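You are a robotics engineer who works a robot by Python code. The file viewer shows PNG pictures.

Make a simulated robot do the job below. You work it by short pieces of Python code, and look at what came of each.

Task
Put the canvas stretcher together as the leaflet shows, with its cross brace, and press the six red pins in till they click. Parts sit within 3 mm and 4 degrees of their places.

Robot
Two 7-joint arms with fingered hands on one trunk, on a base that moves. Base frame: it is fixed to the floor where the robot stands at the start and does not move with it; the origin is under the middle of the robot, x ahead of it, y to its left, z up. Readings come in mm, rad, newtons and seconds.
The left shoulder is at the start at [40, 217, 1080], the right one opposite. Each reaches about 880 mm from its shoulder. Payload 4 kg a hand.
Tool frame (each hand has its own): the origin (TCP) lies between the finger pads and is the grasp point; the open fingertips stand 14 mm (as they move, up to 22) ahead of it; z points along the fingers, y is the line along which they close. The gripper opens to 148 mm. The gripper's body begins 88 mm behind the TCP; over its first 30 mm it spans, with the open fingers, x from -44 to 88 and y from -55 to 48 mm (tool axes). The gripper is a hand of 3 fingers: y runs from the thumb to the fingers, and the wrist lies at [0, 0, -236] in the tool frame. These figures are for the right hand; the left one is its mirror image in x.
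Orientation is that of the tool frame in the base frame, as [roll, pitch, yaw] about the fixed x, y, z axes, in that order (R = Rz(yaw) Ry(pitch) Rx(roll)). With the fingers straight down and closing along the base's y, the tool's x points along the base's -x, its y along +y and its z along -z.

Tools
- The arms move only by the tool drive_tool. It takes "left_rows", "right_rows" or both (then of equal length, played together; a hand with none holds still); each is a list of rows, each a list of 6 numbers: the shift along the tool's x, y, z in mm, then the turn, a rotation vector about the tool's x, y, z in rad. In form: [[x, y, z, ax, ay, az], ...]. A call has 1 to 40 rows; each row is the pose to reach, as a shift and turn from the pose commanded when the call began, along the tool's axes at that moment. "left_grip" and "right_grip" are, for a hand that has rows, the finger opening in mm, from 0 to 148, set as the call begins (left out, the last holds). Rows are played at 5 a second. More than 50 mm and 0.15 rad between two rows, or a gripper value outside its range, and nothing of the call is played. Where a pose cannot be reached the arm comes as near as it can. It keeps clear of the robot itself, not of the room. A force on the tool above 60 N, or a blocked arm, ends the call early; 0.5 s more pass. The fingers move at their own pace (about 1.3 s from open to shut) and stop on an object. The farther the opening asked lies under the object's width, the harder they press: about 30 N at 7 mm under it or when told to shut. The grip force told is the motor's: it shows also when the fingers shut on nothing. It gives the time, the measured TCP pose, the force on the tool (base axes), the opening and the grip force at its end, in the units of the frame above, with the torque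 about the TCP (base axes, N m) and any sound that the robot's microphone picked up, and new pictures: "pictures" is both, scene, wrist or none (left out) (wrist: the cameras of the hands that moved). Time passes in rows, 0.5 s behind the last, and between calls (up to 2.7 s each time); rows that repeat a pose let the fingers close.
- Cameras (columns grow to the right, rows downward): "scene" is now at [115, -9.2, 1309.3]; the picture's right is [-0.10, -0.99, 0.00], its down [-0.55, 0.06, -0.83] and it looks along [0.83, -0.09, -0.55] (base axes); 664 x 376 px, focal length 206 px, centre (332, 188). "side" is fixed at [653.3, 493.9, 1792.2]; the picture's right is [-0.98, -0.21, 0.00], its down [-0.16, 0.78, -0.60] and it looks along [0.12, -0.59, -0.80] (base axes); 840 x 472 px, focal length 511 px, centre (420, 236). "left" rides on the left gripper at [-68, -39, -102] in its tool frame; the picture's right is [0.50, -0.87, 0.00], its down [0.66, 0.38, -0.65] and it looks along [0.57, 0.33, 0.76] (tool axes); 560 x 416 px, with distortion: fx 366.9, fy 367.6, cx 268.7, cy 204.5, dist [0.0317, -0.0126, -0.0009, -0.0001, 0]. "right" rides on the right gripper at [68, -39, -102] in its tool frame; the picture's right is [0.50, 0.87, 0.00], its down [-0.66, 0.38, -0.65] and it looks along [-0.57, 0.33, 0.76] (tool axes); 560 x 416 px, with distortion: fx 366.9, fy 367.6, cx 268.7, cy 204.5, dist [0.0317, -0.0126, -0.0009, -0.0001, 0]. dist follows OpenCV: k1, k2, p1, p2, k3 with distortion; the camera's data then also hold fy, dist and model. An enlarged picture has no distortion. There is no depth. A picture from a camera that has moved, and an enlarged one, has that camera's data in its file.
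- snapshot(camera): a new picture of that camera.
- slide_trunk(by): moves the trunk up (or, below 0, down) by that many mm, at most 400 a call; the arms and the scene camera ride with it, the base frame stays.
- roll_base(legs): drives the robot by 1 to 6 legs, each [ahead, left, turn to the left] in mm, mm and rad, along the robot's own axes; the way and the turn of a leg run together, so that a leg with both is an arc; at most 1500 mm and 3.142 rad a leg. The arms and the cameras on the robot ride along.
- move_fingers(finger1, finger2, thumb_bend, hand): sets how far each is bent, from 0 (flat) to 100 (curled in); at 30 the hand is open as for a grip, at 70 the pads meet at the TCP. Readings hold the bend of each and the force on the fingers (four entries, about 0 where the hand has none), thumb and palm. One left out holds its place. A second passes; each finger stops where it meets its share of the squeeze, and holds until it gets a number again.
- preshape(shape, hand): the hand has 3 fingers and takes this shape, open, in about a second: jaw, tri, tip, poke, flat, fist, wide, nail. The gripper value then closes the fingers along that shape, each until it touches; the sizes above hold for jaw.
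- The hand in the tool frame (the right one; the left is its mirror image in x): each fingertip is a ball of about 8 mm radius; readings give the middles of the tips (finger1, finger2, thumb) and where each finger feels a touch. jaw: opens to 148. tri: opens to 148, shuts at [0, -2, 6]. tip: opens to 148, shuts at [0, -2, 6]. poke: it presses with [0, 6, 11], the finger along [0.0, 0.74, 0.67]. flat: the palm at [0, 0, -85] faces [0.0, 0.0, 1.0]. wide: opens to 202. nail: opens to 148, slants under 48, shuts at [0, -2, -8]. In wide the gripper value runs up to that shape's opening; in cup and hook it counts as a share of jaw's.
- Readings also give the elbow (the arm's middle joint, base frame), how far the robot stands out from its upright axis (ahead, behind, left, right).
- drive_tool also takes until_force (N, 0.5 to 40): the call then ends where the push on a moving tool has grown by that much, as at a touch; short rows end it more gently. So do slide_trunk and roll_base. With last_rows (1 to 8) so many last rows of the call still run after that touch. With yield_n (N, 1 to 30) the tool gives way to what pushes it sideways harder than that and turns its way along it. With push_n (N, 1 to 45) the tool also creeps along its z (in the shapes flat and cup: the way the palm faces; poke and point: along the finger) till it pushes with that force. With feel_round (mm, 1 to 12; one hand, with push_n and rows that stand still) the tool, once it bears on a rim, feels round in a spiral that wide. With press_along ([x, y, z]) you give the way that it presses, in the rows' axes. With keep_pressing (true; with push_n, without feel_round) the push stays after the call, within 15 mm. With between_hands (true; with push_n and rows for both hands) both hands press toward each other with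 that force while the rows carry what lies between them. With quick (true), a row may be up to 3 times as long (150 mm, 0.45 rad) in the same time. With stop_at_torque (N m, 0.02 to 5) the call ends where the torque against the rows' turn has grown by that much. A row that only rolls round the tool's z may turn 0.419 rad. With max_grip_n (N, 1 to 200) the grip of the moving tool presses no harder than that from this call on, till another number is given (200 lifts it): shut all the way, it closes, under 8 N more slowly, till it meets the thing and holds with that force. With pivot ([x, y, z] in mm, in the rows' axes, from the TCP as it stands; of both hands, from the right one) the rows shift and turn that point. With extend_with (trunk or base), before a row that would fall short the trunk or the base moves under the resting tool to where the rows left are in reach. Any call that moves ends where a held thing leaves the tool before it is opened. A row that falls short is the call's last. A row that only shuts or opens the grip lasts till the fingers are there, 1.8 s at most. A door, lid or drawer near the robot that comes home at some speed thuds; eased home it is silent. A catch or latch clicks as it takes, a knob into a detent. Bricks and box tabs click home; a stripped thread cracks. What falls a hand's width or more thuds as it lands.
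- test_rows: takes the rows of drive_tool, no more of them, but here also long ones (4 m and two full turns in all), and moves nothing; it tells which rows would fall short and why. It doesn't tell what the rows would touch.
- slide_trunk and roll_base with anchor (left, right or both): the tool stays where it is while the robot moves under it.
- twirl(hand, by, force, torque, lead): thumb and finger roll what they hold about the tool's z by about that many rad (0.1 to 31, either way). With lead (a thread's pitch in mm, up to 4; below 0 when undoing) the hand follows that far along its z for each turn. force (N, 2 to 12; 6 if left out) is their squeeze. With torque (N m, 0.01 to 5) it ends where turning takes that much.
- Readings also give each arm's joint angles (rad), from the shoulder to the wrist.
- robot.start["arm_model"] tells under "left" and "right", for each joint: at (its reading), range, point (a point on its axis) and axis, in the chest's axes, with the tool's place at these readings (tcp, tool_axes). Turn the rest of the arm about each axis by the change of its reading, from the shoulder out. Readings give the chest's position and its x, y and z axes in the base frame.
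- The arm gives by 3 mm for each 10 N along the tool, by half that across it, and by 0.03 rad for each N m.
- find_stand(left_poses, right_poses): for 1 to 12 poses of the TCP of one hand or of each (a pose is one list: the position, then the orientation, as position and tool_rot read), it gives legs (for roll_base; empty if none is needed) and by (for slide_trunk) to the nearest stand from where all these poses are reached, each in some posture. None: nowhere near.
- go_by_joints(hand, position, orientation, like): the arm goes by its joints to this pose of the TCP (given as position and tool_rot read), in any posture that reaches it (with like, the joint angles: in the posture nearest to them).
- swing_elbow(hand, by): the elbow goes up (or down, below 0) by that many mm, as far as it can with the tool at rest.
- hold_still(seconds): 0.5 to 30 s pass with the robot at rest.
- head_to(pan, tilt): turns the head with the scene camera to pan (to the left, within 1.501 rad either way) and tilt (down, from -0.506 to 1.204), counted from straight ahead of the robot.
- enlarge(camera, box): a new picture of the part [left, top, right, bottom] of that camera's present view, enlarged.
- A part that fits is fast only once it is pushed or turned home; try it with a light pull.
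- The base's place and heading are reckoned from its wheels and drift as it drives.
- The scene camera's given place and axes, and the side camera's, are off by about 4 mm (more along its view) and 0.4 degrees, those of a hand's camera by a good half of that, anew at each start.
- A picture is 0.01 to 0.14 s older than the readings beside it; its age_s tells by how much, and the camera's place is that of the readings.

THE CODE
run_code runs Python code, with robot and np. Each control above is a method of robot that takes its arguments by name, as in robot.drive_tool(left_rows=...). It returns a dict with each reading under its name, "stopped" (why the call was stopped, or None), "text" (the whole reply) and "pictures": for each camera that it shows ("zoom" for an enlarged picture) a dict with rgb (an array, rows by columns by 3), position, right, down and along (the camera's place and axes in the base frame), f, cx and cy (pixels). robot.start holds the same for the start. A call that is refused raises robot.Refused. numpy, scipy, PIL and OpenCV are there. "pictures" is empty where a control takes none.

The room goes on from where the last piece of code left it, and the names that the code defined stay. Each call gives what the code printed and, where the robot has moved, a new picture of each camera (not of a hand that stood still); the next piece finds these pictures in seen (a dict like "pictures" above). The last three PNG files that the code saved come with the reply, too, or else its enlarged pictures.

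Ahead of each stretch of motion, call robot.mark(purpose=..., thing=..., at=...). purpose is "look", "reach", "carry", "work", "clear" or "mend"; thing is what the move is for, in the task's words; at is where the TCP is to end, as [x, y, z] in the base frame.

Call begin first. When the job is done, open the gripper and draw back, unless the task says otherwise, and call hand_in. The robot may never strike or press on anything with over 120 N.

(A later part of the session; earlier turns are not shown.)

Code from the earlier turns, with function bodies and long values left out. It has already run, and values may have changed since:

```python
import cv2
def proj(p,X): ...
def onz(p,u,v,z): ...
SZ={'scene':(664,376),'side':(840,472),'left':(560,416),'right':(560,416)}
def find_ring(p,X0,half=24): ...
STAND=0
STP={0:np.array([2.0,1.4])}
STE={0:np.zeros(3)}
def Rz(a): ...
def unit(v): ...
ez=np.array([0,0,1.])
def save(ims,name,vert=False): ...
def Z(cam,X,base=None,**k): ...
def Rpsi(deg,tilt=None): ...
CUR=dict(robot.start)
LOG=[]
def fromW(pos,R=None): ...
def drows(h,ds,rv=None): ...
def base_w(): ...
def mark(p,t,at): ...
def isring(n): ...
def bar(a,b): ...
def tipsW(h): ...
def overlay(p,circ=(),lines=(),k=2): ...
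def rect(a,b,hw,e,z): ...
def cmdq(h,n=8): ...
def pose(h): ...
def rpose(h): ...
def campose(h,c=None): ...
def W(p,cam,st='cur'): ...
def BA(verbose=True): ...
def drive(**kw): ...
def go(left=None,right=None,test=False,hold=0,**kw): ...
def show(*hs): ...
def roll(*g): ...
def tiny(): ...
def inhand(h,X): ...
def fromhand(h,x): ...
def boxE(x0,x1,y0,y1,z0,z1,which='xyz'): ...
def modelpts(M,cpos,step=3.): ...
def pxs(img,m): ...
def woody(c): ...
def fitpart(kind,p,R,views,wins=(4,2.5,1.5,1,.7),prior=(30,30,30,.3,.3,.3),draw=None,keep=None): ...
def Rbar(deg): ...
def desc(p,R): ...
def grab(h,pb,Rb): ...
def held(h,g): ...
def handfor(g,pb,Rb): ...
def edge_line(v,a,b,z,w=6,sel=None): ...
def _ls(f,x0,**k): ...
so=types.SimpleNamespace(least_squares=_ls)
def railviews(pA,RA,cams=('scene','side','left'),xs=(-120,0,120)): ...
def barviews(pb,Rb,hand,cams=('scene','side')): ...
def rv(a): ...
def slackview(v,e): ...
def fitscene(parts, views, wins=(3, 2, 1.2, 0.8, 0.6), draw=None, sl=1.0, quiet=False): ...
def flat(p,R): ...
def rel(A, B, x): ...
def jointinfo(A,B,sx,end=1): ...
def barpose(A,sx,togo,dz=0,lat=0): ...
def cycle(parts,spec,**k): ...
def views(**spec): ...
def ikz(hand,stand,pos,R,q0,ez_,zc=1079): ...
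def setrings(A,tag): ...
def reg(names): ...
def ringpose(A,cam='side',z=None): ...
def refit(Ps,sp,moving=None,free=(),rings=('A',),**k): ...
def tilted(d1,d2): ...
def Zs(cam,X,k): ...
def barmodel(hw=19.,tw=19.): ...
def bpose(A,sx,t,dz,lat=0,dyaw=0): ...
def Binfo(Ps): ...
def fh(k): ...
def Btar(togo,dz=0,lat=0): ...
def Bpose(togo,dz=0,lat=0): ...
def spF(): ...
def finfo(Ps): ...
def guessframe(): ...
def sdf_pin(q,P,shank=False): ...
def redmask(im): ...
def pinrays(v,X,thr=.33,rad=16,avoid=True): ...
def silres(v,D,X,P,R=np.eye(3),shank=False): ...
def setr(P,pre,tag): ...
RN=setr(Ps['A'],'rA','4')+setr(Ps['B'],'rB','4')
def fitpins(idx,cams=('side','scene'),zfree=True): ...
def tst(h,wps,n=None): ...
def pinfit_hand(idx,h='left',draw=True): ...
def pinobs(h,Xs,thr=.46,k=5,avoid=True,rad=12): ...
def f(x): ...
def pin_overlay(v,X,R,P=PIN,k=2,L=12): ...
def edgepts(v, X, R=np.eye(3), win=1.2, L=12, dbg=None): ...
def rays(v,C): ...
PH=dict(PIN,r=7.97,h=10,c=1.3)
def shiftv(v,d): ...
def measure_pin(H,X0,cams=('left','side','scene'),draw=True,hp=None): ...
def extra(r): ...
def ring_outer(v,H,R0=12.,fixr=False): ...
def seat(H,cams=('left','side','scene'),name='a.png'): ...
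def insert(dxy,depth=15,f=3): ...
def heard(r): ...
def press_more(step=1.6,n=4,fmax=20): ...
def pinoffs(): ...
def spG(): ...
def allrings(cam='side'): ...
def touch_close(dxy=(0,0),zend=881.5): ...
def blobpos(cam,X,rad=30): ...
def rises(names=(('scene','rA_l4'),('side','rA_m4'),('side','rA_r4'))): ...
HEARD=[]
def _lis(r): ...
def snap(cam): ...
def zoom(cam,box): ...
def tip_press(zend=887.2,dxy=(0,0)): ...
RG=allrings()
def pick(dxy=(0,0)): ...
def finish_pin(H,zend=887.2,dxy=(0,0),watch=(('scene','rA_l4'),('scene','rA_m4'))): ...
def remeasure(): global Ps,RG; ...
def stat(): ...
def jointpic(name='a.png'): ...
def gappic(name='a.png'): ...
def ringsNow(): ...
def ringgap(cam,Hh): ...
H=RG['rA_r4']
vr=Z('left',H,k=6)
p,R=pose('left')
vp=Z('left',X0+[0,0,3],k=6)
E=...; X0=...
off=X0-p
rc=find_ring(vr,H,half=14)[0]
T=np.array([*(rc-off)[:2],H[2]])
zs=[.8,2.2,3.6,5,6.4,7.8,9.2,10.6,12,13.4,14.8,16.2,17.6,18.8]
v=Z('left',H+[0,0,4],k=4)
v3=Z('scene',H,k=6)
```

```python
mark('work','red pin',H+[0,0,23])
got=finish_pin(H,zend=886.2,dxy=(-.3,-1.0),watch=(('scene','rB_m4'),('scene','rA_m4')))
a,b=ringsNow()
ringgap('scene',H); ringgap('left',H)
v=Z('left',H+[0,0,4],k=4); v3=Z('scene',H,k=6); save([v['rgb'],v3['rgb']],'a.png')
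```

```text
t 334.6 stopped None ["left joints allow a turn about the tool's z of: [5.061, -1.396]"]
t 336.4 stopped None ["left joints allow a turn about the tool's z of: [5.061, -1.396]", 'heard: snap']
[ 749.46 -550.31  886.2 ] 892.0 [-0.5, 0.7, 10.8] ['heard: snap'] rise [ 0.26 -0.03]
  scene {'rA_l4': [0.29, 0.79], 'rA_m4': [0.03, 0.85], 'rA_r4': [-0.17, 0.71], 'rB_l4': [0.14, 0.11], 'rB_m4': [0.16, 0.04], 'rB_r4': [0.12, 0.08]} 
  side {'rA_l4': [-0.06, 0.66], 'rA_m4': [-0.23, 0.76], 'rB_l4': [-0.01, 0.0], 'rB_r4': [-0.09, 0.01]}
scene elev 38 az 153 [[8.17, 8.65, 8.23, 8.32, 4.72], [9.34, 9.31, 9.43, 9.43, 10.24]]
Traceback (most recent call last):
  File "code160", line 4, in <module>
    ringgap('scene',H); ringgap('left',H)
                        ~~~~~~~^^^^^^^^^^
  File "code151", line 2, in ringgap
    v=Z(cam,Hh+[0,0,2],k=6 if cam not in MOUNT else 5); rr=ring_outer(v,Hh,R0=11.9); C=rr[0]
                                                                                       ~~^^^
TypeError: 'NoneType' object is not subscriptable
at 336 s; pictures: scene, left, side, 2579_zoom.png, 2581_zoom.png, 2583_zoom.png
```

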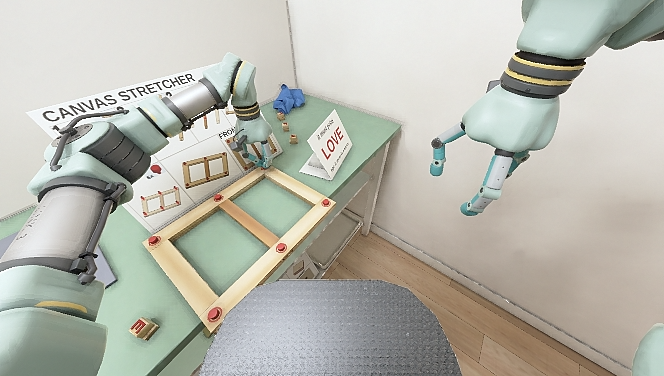

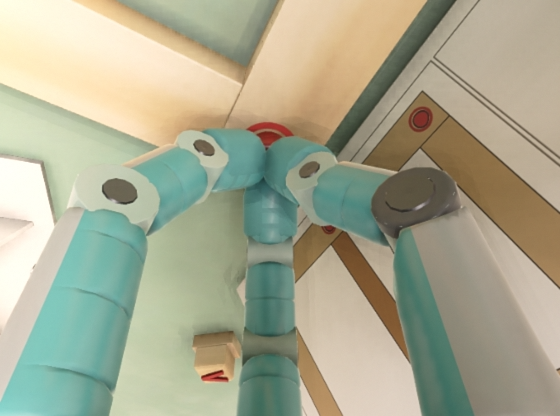

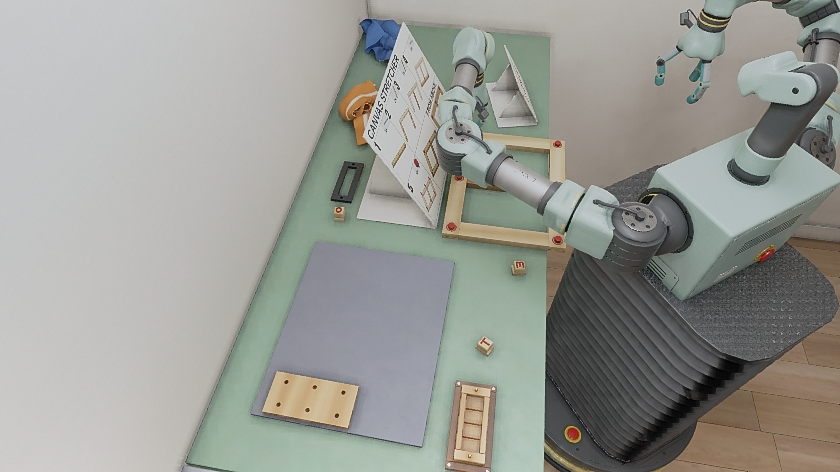

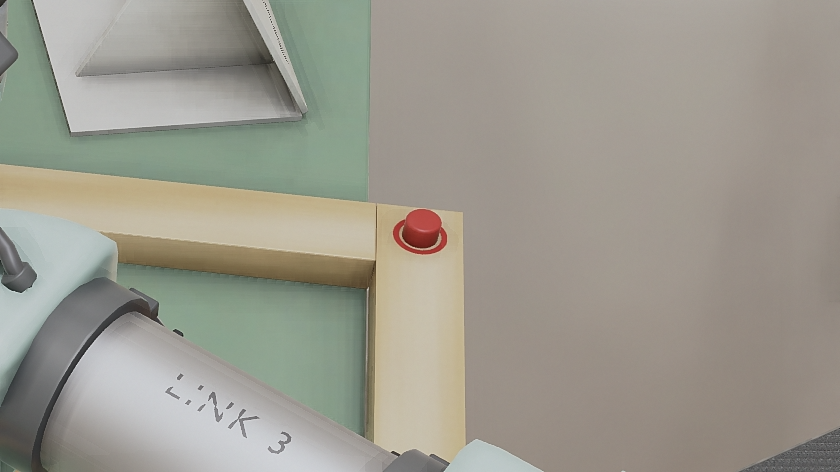

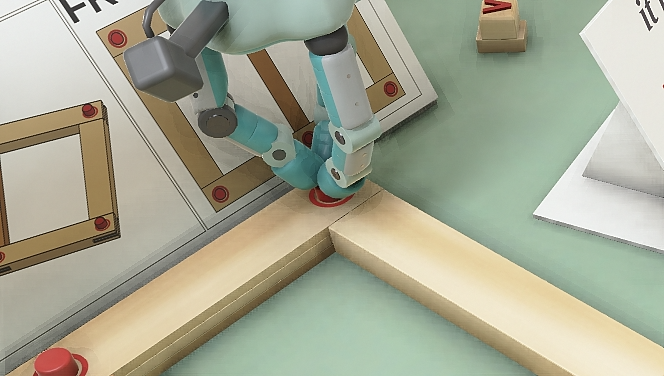

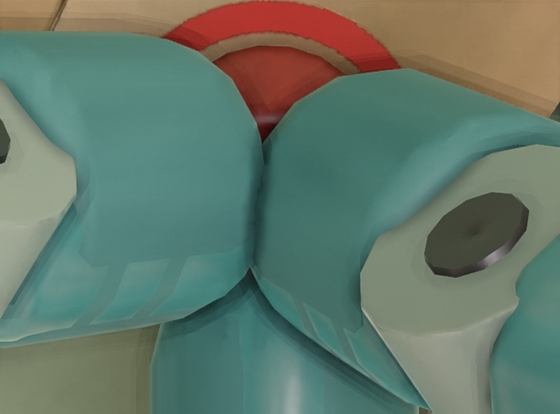

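```python
p,R=pose('left'); E_=np.array([560,-470,1005.])
mark('clear','canvas stretcher',E_)
r=go(left=[(p+[0,0,9],None,5),(p+[-2,1,24],None,12),(p+[-14,6,44],None,20)])
r=go(left=[((p+E_)/2+[0,0,25],Rpsi(232),38),(E_,Rpsi(220),32)],left_grip=80,max_grip_n=200)
show('left','right')
a,b=ringsNow()
for n in RN:
    for cam in ('scene','side'):
        try: print(n,end=' '); ringgap(cam,RG[n])
        except Exception as e: print(cam,'hidden')
c=np.array([622,-399,865.]); v=Z('scene',c,k=2.2); v2=Z('side',c,k=2.6); save([v['rgb'],v2['rgb']],'a.png')
```

```text
t 338.0 stopped None ["left joints allow a turn about the tool's z of: [5.061, -1.396]"]
t 339.9 stopped None ["left joints allow a turn about the tool's z of: [5.236, -1.047]"]
left [ 560. -470. 1005.] psi 220.00 tilt [ 0. -0.] | read-cmd [-1.38 -0.08  0.6 ] [ 0.9  -2.63 -1.93] F [0.5, 0.2, -0.4] T [-0.02, 0.02, -0.01] gap 80.0 0.0 
   tips [[-43.1, 24.0, 5.8], [41.8, 23.8, 5.7], [-0.4, -48.3, 6.4]] ff [0.0, 0.1, 0.0, 0.0, 0.0, 0.1] q [1.758, 0.51, -1.23, 1.937, -2.203, 2.456, 2.14]
right [ 257.91 -628.39 1048.52] psi 171.42 tilt [-1.27 -5.13] | read-cmd [ 0.38 -0.25 -0.82] [ 1.26 -0.08 -1.07] F [0.2, 0.1, 0.6] T [-0.03, 0.0, 0.01] gap 79.6 0.1 
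   tips [[41.5, 24.0, 5.7], [-40.7, 24.5, 4.6], [0.1, -47.3, 5.9]] ff [0.0, 0.0, 0.0, 0.0, 0.1, 0.0] q [2.143, 0.864, -1.506, 2.14, -1.777, 2.225, -0.176]
  scene {} 
  side {}
rA_l4 scene hidden
rA_l4 side hidden
rA_m4 scene hidden
rA_m4 side hidden
rA_r4 scene hidden
rA_r4 side hidden
rB_l4 scene hidden
rB_l4 side hidden
rB_m4 scene hidden
rB_m4 side hidden
rB_r4 scene hidden
rB_r4 side hidden
at 340 s; pictures: scene, left, side, a.png
```

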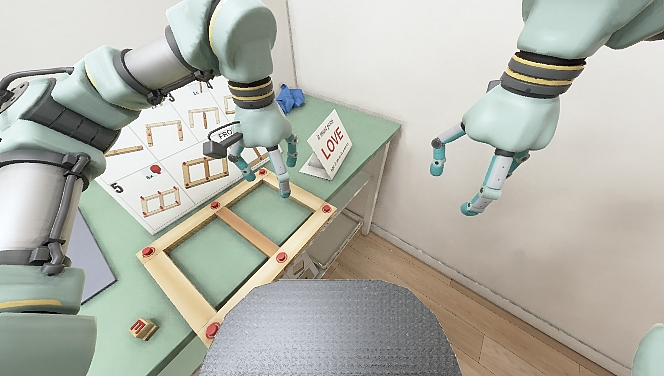

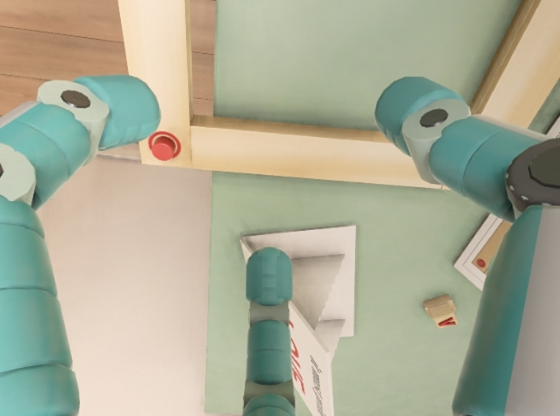

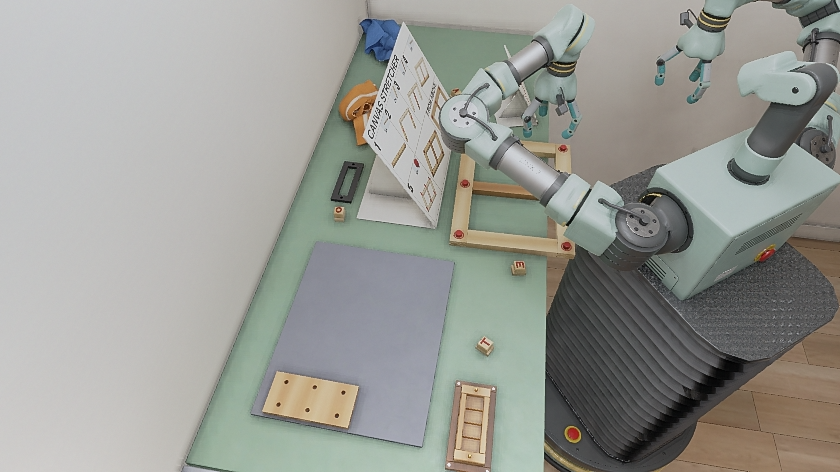

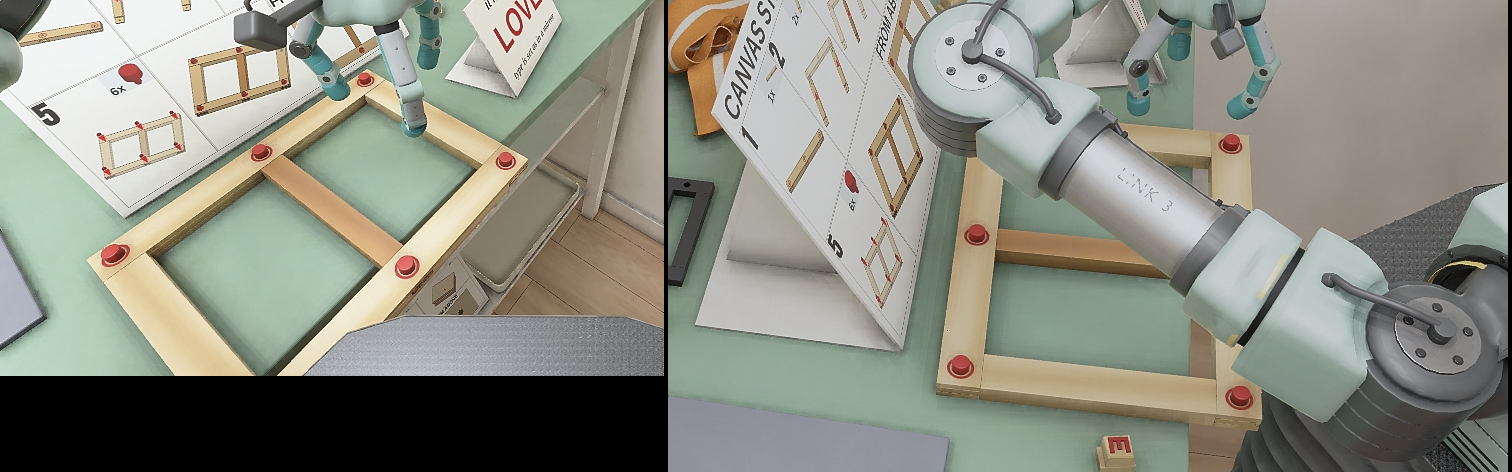

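```python
for l in LOG[-3:]: print(l['clock'],l['left_position'],l['left_ft_force'],l['left_ft_torque'],l['left_finger_gap'],l['left_finger forces'],l['left_fingertips'],l.get('left_touch'),[x for x in l['text'].split('\n') if 'heard' in x]); 
print(HEARD)
ps=W(snap('side'),'side')
G0={'rA_l4':(458.5,235.5),'rA_m4':(465,185),'rB_l4':(566.5,247),'rB_r4':(562.5,149.5)}
Xs={n:onz(ps,*u,869+3) for n,u in G0.items()}; print({n:Xs[n]-RG[n] for n in Xs})
A_=np.array([RG[n][:2] for n in Xs]); B_=np.array([Xs[n][:2] for n in Xs])
s=so.least_squares(lambda e:((A_-A_.mean(0))@Rz(e[2]*1e-3)[:2,:2].T+A_.mean(0)+e[:2]-B_).ravel(),np.zeros(3)); print(s.x)
RG0=dict(RG); RGn={n:np.array([*((RG[n][:2]-A_.mean(0))@Rz(s.x[2]*1e-3)[:2,:2].T+A_.mean(0)+s.x[:2]),RG[n][2]]) for n in RN}
RS={}
for cam in ('side','scene','left'):
    b=snap(cam)
    for n in RN:
        u=proj(W(b,cam),RGn[n])
        if not(10<u[0]<SZ[cam][0]-10 and 10<u[1]<SZ[cam][1]-10): continue
        rr=ring_outer(Z(cam,RGn[n],b,k=6),RGn[n],R0=11.85)
        if rr is not None: RS[cam,n]=rr[0]; print(cam,n,rr[0],rr[0]-RG0[n],np.round(rr[1:],2))
tiny()
```

```text
336.4 [753.5, -563.6, 892.0] [-0.5, 0.7, 10.8] [0.02, 0.0, 0.02] 0.7 [19.6, 21.0, 0.0, 0.0, 19.3, 0.1] [[-9.2, 4.5, 5.8], [7.6, 4.1, 6.0], [-0.2, -7.1, 5.9]] [[-7.1, 4.5, 14.2], [6.5, 2.7, 13.4], [1.4, -7.3, 13.0]] ['heard: snap']
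338.0 [740.0, -557.0, 930.2] [0.9, -0.7, -2.4] [-0.05, -0.09, 0.02] 0.5 [14.9, 22.0, 0.0, 0.0, 16.7, 0.0] [[-9.2, 4.5, 5.8], [6.6, 4.4, 5.5], [0.3, -5.9, 5.2]] [[-7.7, 3.9, 15.5], [6.5, 3.2, 14.6], [1.6, -5.8, 12.6]] []
339.9 [563.5, -478.2, 1005.6] [0.5, 0.2, -0.4] [-0.02, 0.02, -0.01] 80.0 [0.0, 0.1, 0.0, 0.0, 0.0, 0.1] [[-43.1, 24.0, 5.8], [41.8, 23.8, 5.7], [-0.4, -48.3, 6.4]] None []
[]
{'rA_l4': array([-20.22,  23.04,   3.07]), 'rA_m4': array([-18.18,  24.78,   3.07]), 'rB_l4': array([-19.9 ,  16.4 ,   3.25]), 'rB_r4': array([-13.08,  18.46,   3.25])}
[-17.85  20.67  23.98]
side rA_l4 [ 713.98 -215.41  868.93] [-20.55  18.78   0.  ] [11.84  0.07 70.  ]
side rA_m4 [ 724.47 -373.97  868.93] [-17.69  19.02   0.  ] [11.82  0.07 70.  ]
side rB_l4 [ 473.33 -231.65  868.75] [-20.25  13.29   0.  ] [11.88  0.07 70.  ]
side rB_r4 [ 493.82 -548.87  868.75] [-14.73  13.57   0.  ] [11.84  0.09 67.  ]
scene rB_m4 [ 483.82 -390.14  868.75] [-17.24  13.51   0.  ] [11.91  0.05 69.  ]
scene rB_r4 [ 494.14 -548.83  868.75] [-14.41  13.62   0.  ] [11.86  0.08 70.  ]
at 340 s; pictures: t.png
```

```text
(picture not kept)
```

```python
A_=np.array([RG0[n][:2] for c,n in RS if c=='side']); B_=np.array([RS[c,n][:2] for c,n in RS if c=='side'])
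s=so.least_squares(lambda e:((A_-A_.mean(0))@Rz(e[2]*1e-3)[:2,:2].T+A_.mean(0)+e[:2]-B_).ravel(),np.zeros(3)); print(s.x,s.fun)
RG={n:np.array([*((RG0[n][:2]-A_.mean(0))@Rz(s.x[2]*1e-3)[:2,:2].T+A_.mean(0)+s.x[:2]),RG0[n][2]]) for n in RN}
tiles=[]; RS={}
for n in RN:
    for cam in ('side','scene','left'):
        try:
            b=snap(cam); u=proj(W(b,cam),RG[n])
            if not(10<u[0]<SZ[cam][0]-10 and 10<u[1]<SZ[cam][1]-10): continue
            rr=ring_outer(Z(cam,RG[n],b,k=6),RG[n],R0=11.85)
            if rr is None or rr[3]<40: continue
            RS[cam,n]=rr[0]; print(n,end=' '); im=seat(rr[0],cams=(cam,),name='t.png'); print('   ',end=''); ringgap(cam,rr[0])
            if n not in [t[0] for t in tiles]: tiles.append((n,im[0]))
        except Exception as e: print(n,cam,'err',e)
save([cv2.resize(t[1],None,fx=.7,fy=.7) for t in tiles],'a.png'); print([t[0] for t in tiles])
Pq={n:np.mean([RS[c,n]-([.22,0,0] if c=='scene' else 0*ez) for c in('side','scene') if (c,n) in RS],0) for n in RN}
ua=unit(Pq['rA_l4']-Pq['rA_r4']); va=np.cross(ua,ez)
for s_ in 'lmr': d=Pq['rA_%s4'%s_]-Pq['rB_%s4'%s_]; print(s_,'spacing %.2f lateral %.2f'%(d@va,d@ua))
print('diagonals',np.linalg.norm(Pq['rA_l4']-Pq['rB_r4']),np.linalg.norm(Pq['rA_r4']-Pq['rB_l4']))
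```

```text
[-18.3   16.17  19.98] [-0.27 -0.35  0.05 -0.4  -0.3   0.33  0.52  0.41]
rA_l4 side ring [-0.    0.01  0.  ] r 11.86 e 0.07 n 70 head above rail -0.72 118
   side elev 52 az 95 [[8.14, 8.17, 8.08, 8.08, 7.96], [9.31, 9.34, 9.43, 9.31, 9.34]]
rA_l4 scene ring [-0.01  0.02  0.  ] r 11.91 e 0.07 n 69 head above rail -0.51 115
   scene elev 43 az -168 [[8.05, 8.11, 8.08, 8.05, 7.96], [9.4, 9.34, 9.43, 9.43, 9.34]]
rA_m4 side ring [0.01 0.03 0.  ] r 11.83 e 0.07 n 70 head above rail -0.73 112
   side elev 47 az 95 [[8.14, 8.23, 8.32, 8.17, 8.08], [9.28, 9.34, 9.19, 9.34, 9.31]]
rA_m4 scene ring [ 0.04 -0.01  0.  ] r 11.86 e 0.09 n 67 head above rail -0.71 111
   scene elev 42 az 171 [[8.2, 8.17, 8.23, 8.11, 8.02], [9.4, 9.4, 9.4, 9.34, 9.43]]
rA_r4 scene ring [ 0.07 -0.01  0.  ] r 11.85 e 0.11 n 68 head above rail -0.04 116
   scene elev 39 az 154 [[7.93, 7.39, 7.48, 7.33, 7.42], [9.46, 9.49, 9.46, 9.46, 9.37]]
rB_l4 side ring [0.01 0.02 0.  ] r 11.90 e 0.07 n 70 head above rail -0.81 107
   side elev 51 az 76 [[8.14, 8.2, 8.29, 8.17, 8.11], [9.34, 9.37, 9.34, 9.52, 9.34]]
rB_m4 scene ring [-0.03  0.01  0.  ] r 11.89 e 0.06 n 70 head above rail -0.43 108
   scene elev 62 az 158 [[7.99, 8.05, 7.93, 7.96, 7.93], [9.28, 9.19, 9.28, 9.34, 9.34]]
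rB_r4 side ring [-0.01  0.06  0.  ] r 11.79 e 0.10 n 68 head above rail -0.60 122
   side elev 41 az 81 [[8.17, 8.32, 8.35, 8.11, 8.05], [9.34, 9.4, 9.4, 9.37, 9.46]]
rB_r4 scene ring [-0.07  0.12  0.  ] r 11.77 e 0.07 n 69 head above rail -0.43 121
   scene elev 52 az 132 [[7.99, 7.9, 8.05, 7.9, 7.9], [9.22, 9.25, 9.16, 9.34, 9.34]]
rB_r4 left ring [-0.01 -0.02  0.  ] r 11.97 e 0.04 n 59 head above rail -0.56 105
   left elev 55 az 72 [[8.17, 8.17, 8.14, 8.05, 7.96], [9.28, 9.31, 9.31, 9.31, 9.31]]
['rA_l4', 'rA_m4', 'rA_r4', 'rB_l4', 'rB_m4', 'rB_r4']
l spacing 241.30 lateral 0.43
m spacing 241.51 lateral 0.29
r spacing 241.82 lateral 0.41
diagonals 399.69714726712135 398.71278743307755
at 340 s; pictures: t.png, a.png
```

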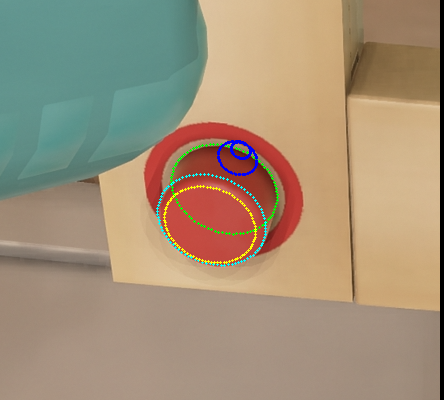

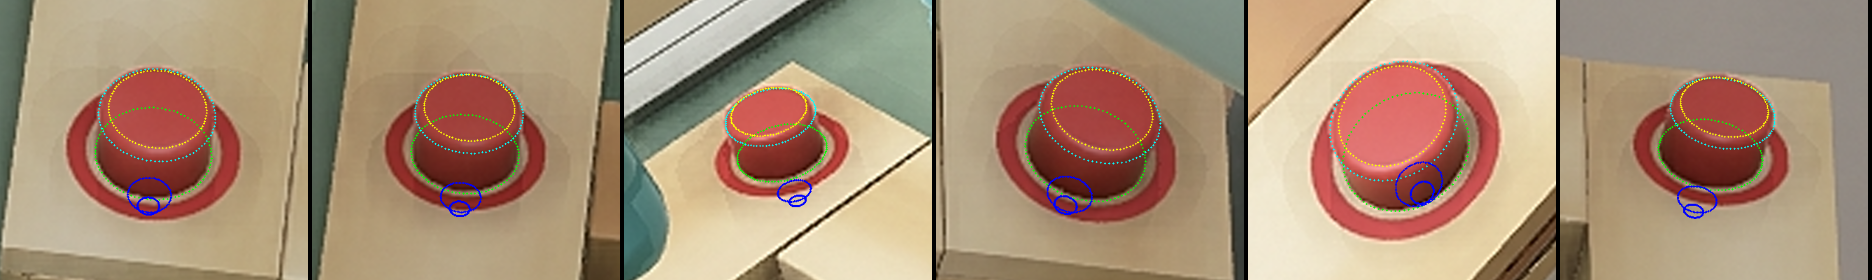

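```python
v=Z('side',RG['rB_l4']+[-30,-20,0],k=4); v2=Z('scene',RG['rB_l4']+[0,-40,0],k=2.5)
save([v['rgb'],v2['rgb']],'a.png'); print(CUR['stands out'],base_w(),v2['position'])
```

```text
[487.0, 276.0, 440.0, 541.0] (np.float64(209.90619750748166), np.float64(-223.144381034448), np.float64(-0.8815993250011795)) [ 275.32 -305.44 1284.12]
at 340 s; pictures: a.png
```

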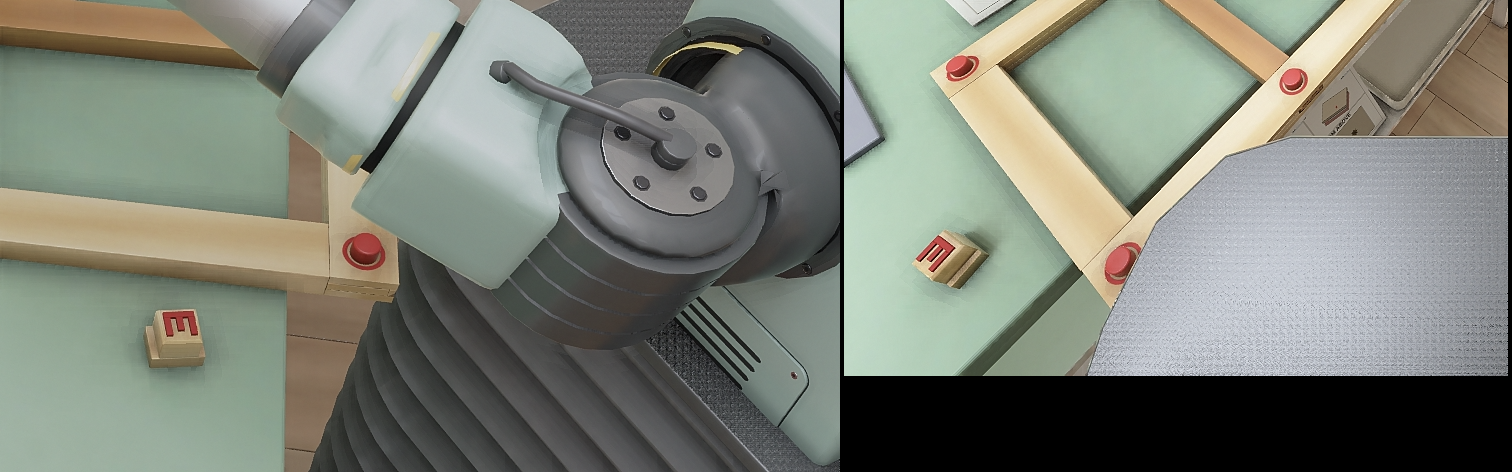

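```python
pc=W(snap('scene'),'scene'); ps=W(snap('side'),'side')
im=cv2.resize(pc['rgb'][260:376,180:480],None,fx=4,fy=4,interpolation=cv2.INTER_CUBIC); save([im],'b.png')
OUT=[(199,376),(205,357.5),(226,313),(254,286),(279,279.5),(380,279.5),(407,288),(436,320),(455,358),(460,376)]
v=Z('side',np.array([330,-300,900.]),k=1.7); im=cv2.resize(v['rgb'],None,fx=2,fy=2,interpolation=cv2.INTER_CUBIC)
for z,c in ((860,(255,0,0)),(890,(0,255,0)),(920,(0,0,255)),(950,(255,255,0))):
    Q=np.array([onz(pc,u,w,z) for u,w in OUT]); cv2.polylines(im,[np.int32(proj(v,Q)*2)],False,c,1)
    Bq=RG['rB_l4']; print(z,[round(float(-(q-Bq)@va-19),1) for q in Q[:5]],Q[:5,1])
save([im],'a.png')
```

```text
860 [10.9, -2.1, -29.4, -25.5, 5.3] [-186.24 -202.9  -258.04 -318.33 -357.78]
890 [23.1, 11.0, -14.4, -10.8, 17.9] [-194.67 -210.15 -261.4  -317.41 -354.08]
920 [35.3, 24.1, 0.6, 4.0, 30.4] [-203.1  -217.41 -264.75 -316.5  -350.38]
950 [47.4, 37.2, 15.7, 18.8, 43.0] [-211.53 -224.66 -268.1  -315.59 -346.68]
at 340 s; pictures: b.png, a.png
```

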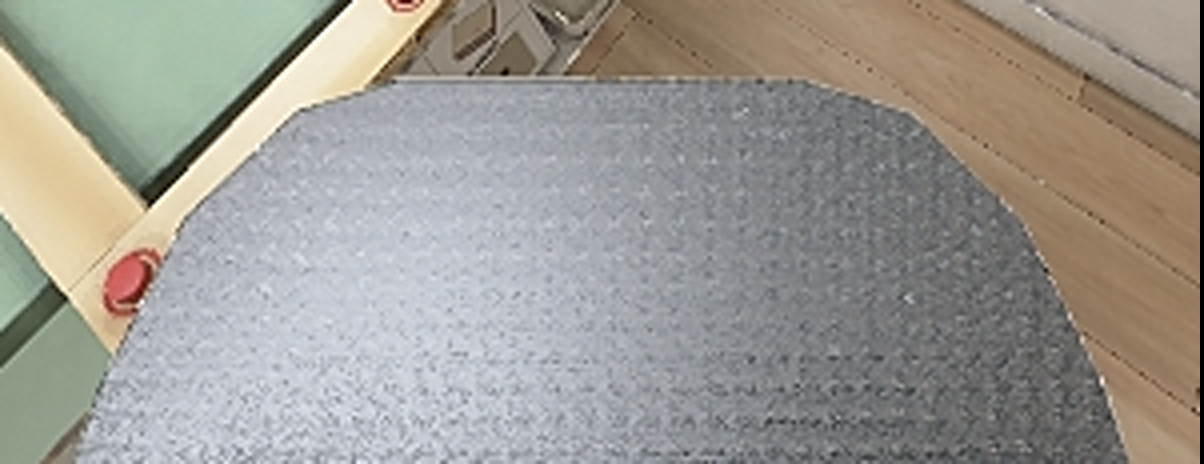

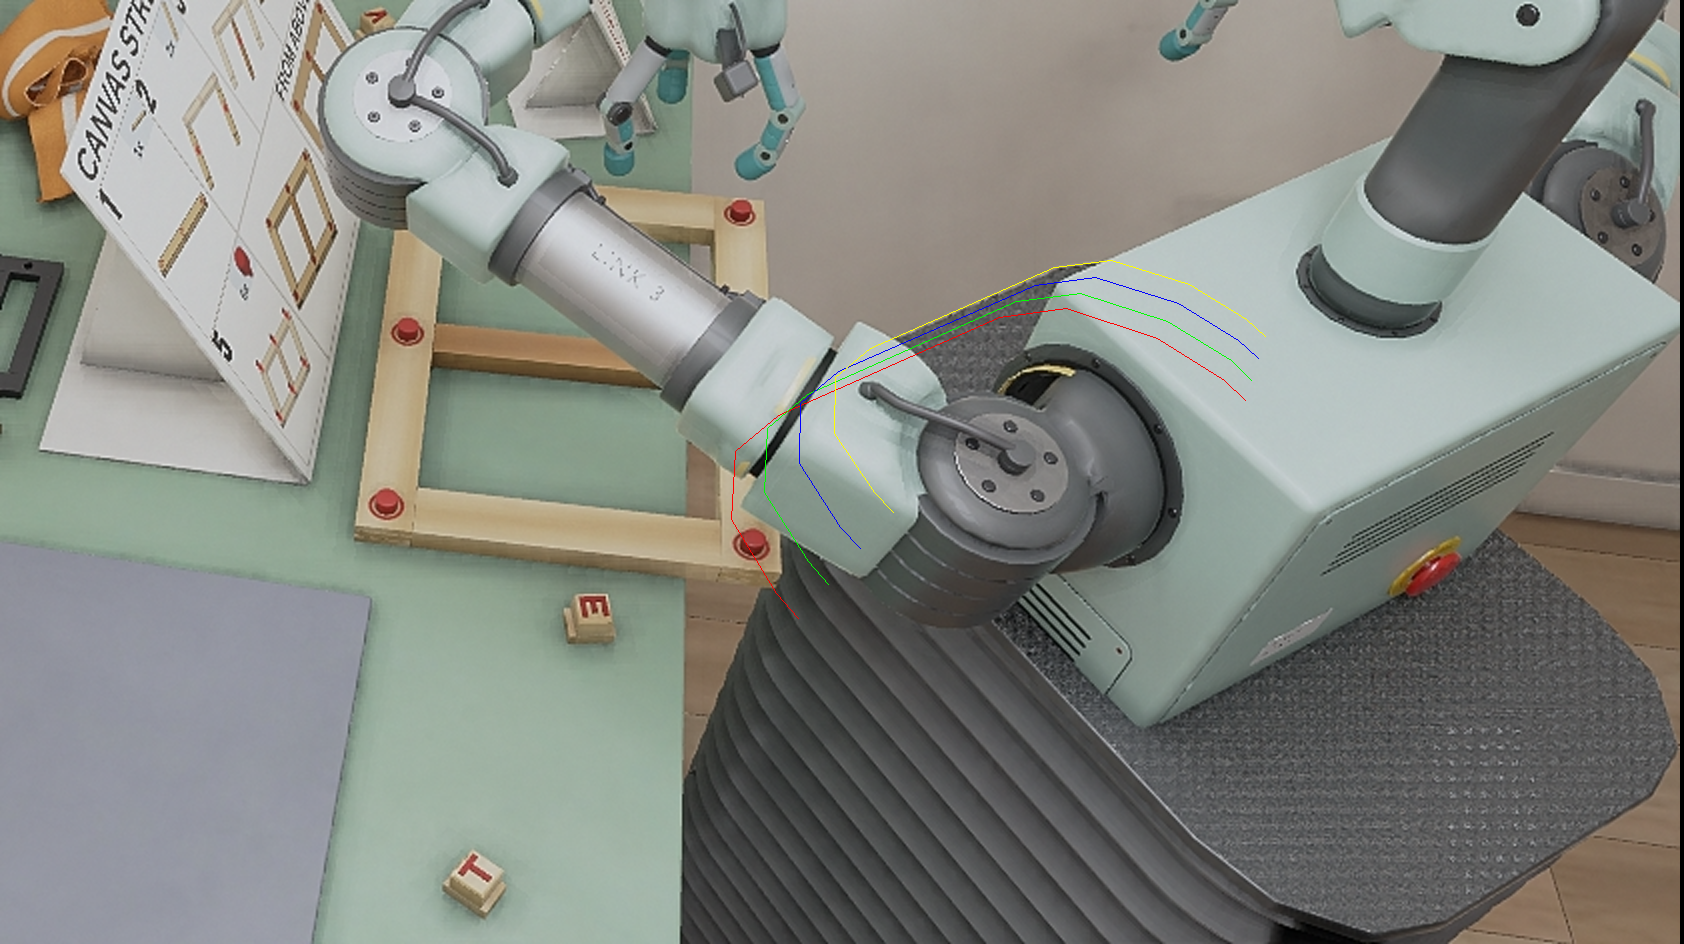

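```python
H=Pq['rA_r4']; print(H); p,R=pose('left'); T=H+[0,.6,0]
mark('mend','red pin',T+[0,0,23])
r=go(left=[((p+T)/2*[1,1,0]+[0,0,965],Rpsi(232),40),(T+[-8,3,48],Rpsi(240),28),(T+[0,0,31],Rpsi(240),9),(T+[0,0,24.5],Rpsi(240),3.5),(T+[0,0,17.2],Rpsi(240),2.5)],left_grip=0,max_grip_n=20)
show('left'); print(heard(r))
ringgap('scene',H)
v=Z('left',H+[0,0,4],k=4); v3=Z('scene',H,k=6); save([v['rgb'],v3['rgb']],'a.png')
```

```text
[ 735.12 -532.43  868.93]
t 343.3 stopped None ["left joints allow a turn about the tool's z of: [5.061, -1.222]"]
left [ 735.12 -531.83  886.13] psi 240.00 tilt [ 0. -0.] | read-cmd [-0.1  -0.27  4.47] [-4.11  0.06 -0.  ] F [1.5, 0.3, 8.2] T [0.0, -0.02, 0.0] gap 1.4 5.6 
   tips [[-9.7, 5.0, 4.8], [9.6, 5.3, 5.4], [0.6, -3.6, 5.2]] ff [4.8, 6.7, 0.0, 0.1, 7.7, 0.0] q [1.56, 0.578, -1.361, 1.408, -2.395, 2.203, 1.976]
[]
scene elev 39 az 153 [[8.65, 4.0, 4.0, 5.35, 6.91], [9.37, 9.61, 10.39, 10.48, 9.37]]
at 343 s; pictures: scene, left, side, a.png
```

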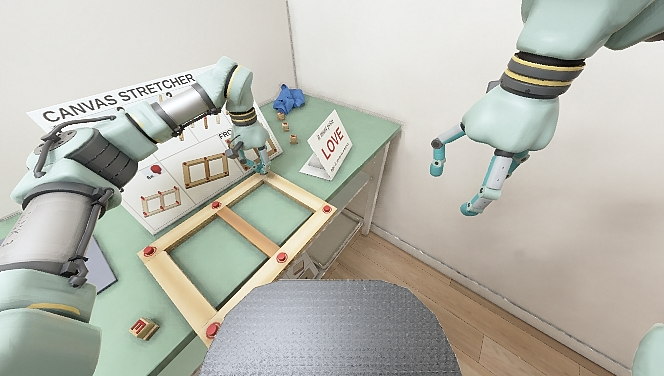

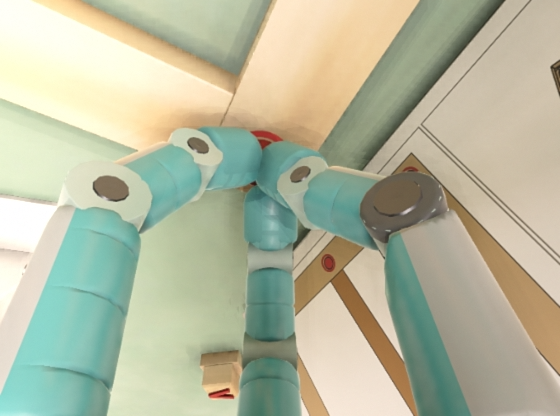

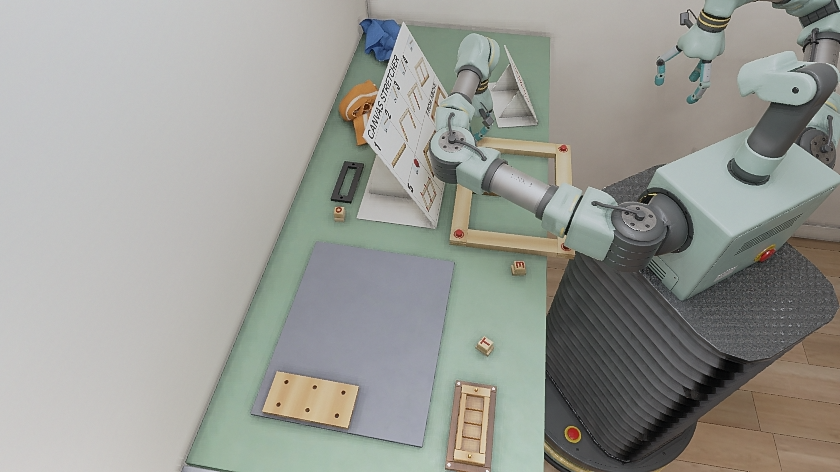

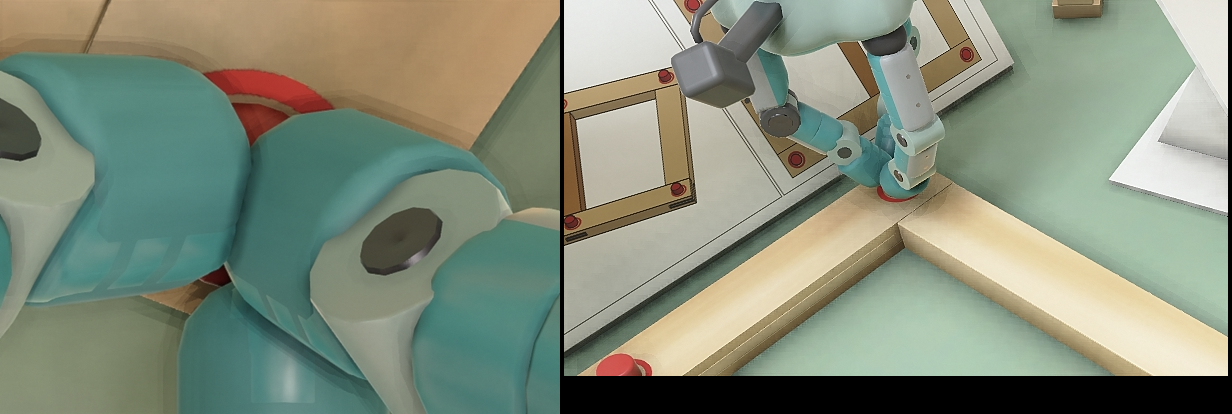

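```python
mark('clear','red pin',H+[-5,10,45])
r=drive(left_rows=drows('left',[[0,0,2.2],[0,0,4.2]])); show('left')
r=drive(left_rows=drows('left',[[0,0,0],[0,0,3],[0,0,9],[0,1,15],[0,2,19]]),left_grip=26); show('left')
def framecheck():
    global Pq,ua,va
    RS={}
    for n in RN:
        for cam in ('side','scene'):
            rr=ring_outer(Z(cam,RG[n],k=6),RG[n],R0=11.85)
            if rr is not None and rr[3]>=45: RS[cam,n]=rr[0]-([.22,0,0] if cam=='scene' else 0*ez)
    P_={n:np.mean([RS[c,n] for c in('side','scene') if (c,n) in RS],0) for n in RN if any((c,n) in RS for c in('side','scene'))}
    print({n:np.round(P_[n][:2]-Pq[n][:2],2).tolist() for n in P_}); return P_
P_=framecheck()
_=seat(H,cams=('left','scene')); ringgap('scene',H); ringgap('left',H)
```

```text
t 344.4 stopped None ["left joints allow a turn about the tool's z of: [5.061, -1.222]"]
left [ 735.12 -531.83  890.33] psi 240.00 tilt [ 0. -0.] | read-cmd [-0.3  -0.07  0.47] [ 1.01  0.57 -0.  ] F [1.6, 0.3, 1.1] T [-0.02, -0.04, 0.03] gap 0.5 14.0 
   tips [[-10.8, 5.2, 5.8], [9.6, 5.3, 5.4], [0.6, -3.6, 5.2]] ff [10.3, 12.4, 0.0, 0.0, 11.7, 0.1] q [1.562, 0.579, -1.363, 1.41, -2.393, 2.206, 1.976]
t 346.6 stopped None ["left joints allow a turn about the tool's z of: [5.061, -1.222]"]
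left [ 735.12 -529.83  909.33] psi 240.00 tilt [ 0. -0.] | read-cmd [-0.47  1.22 -0.93] [ 1.51  1.44 -0.  ] F [-0.9, -0.3, 0.4] T [0.03, 0.0, -0.03] gap 27.9 0.0 
   tips [[-17.9, 11.2, 5.8], [19.3, 10.8, 6.1], [0.3, -20.8, 5.8]] ff [0.0, 0.1, 0.0, 0.0, 0.1, 0.1] q [1.602, 0.578, -1.374, 1.4, -2.381, 2.236, 1.957]
{'rA_l4': [0.01, 0.04], 'rA_m4': [-0.88, -0.07], 'rA_r4': [-1.77, -0.04], 'rB_l4': [0.05, 0.16], 'rB_m4': [-0.55, 0.06], 'rB_r4': [-1.24, 0.13]}
left ring [-2.9  -1.44  0.  ] r 12.10 e 0.04 n 63 head above rail -0.79 86
scene ring [-1.49 -0.08  0.  ] r 11.87 e 0.09 n 62 head above rail -0.35 66
scene elev 39 az 154 [[8.26, 8.47, 8.23, 7.99, 7.75], [9.31, 9.28, 9.37, 9.43, 9.4]]
left elev 60 az 117 [[8.35, 8.41, 8.35, 8.26, 8.08], [9.37, 9.4, 9.4, 9.4, 9.37]]
at 347 s; pictures: scene, left, side, a.png
```

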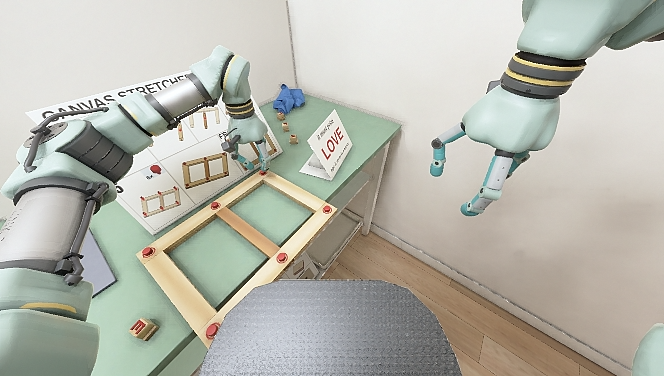

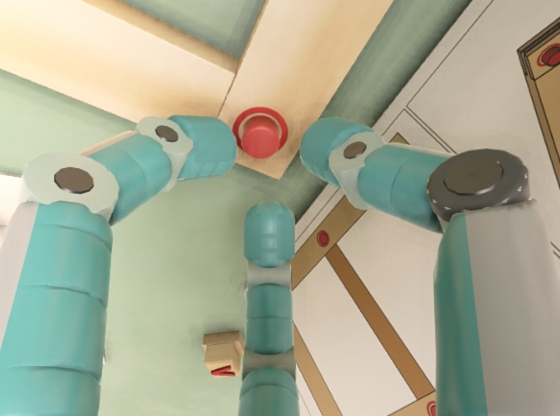

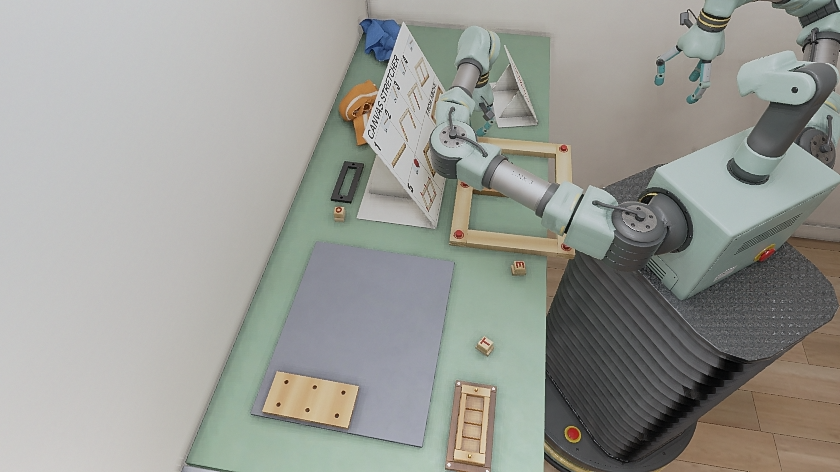

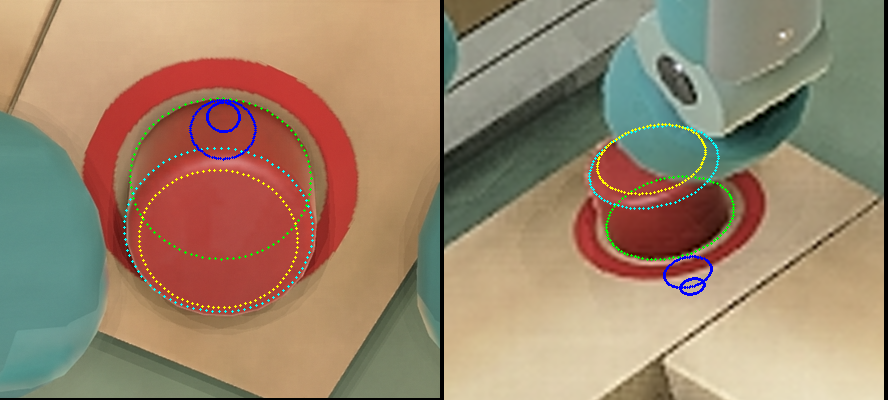

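```python
Pq.update(P_); ua=unit(Pq['rA_l4']-Pq['rA_r4']); va=np.cross(ua,ez); print(ua,va)
T=Pq['rA_m4']+48*ua-47*va; T[2]=872.5; p,R=pose('left')
mark('mend','canvas stretcher',T+20*va)
r=go(left=[((p+T)/2*[1,1,0]+[-4,0,918],Rpsi(240),40),(T+[-1,-8,36],Rpsi(240),28),(T+[0,0,16],Rpsi(240),14),(T,Rpsi(240),9)])
show('left')
if not r['stopped'] and abs(CUR['left_ft_force'][2])<2:
    r=drive(left_rows=drows('left',[va*d for d in (2,4.5,7,9.5,12,14.5,17,19,20.5)]),until_force=6); show('left')
RG={n:Pq[n]+va*13 for n in RN}
c=np.array([622,-399,865.]); v=Z('scene',c,k=2.0); v2=Z('side',c,k=2.6); save([v['rgb'],v2['rgb']],'a.png')
```

```text
[-0.06  1.    0.  ] [ 1.    0.06 -0.  ]
t 349.3 stopped None ["left joints allow a turn about the tool's z of: [5.411, -1.222]"]
left [ 673.85 -328.86  872.5 ] psi 240.00 tilt [ 0. -0.] | read-cmd [-0.4   0.65  0.4 ] [0.49 2.03 0.  ] F [0.6, -1.4, 0.8] T [0.01, 0.0, -0.02] gap 27.9 0.1 
   tips [[-17.9, 11.2, 5.8], [19.3, 10.8, 6.1], [0.3, -20.8, 5.8]] ff [0.0, 0.0, 0.0, 0.0, 0.0, 0.0] q [1.401, 1.086, -1.211, 2.229, -2.3, 2.232, 2.271]
t 351.6 stopped None ["left joints allow a turn about the tool's z of: [5.411, -1.222]"]
left [ 694.18 -327.6   872.48] psi 240.01 tilt [0.99 0.58] | read-cmd [-0.86  0.79 -0.08] [ 0.93  2.43 -0.12] F [-3.2, -1.0, 1.0] T [-0.01, -0.01, -0.01] gap 26.2 0.1 
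   tips [[-17.9, 11.2, 5.8], [17.8, 10.6, 5.8], [0.3, -20.8, 5.8]] ff [0.0, 1.1, 0.1, 0.0, 2.1, 0.2] q [1.408, 1.11, -1.225, 2.173, -2.304, 2.22, 2.197]
at 352 s; pictures: scene, left, side, a.png
```

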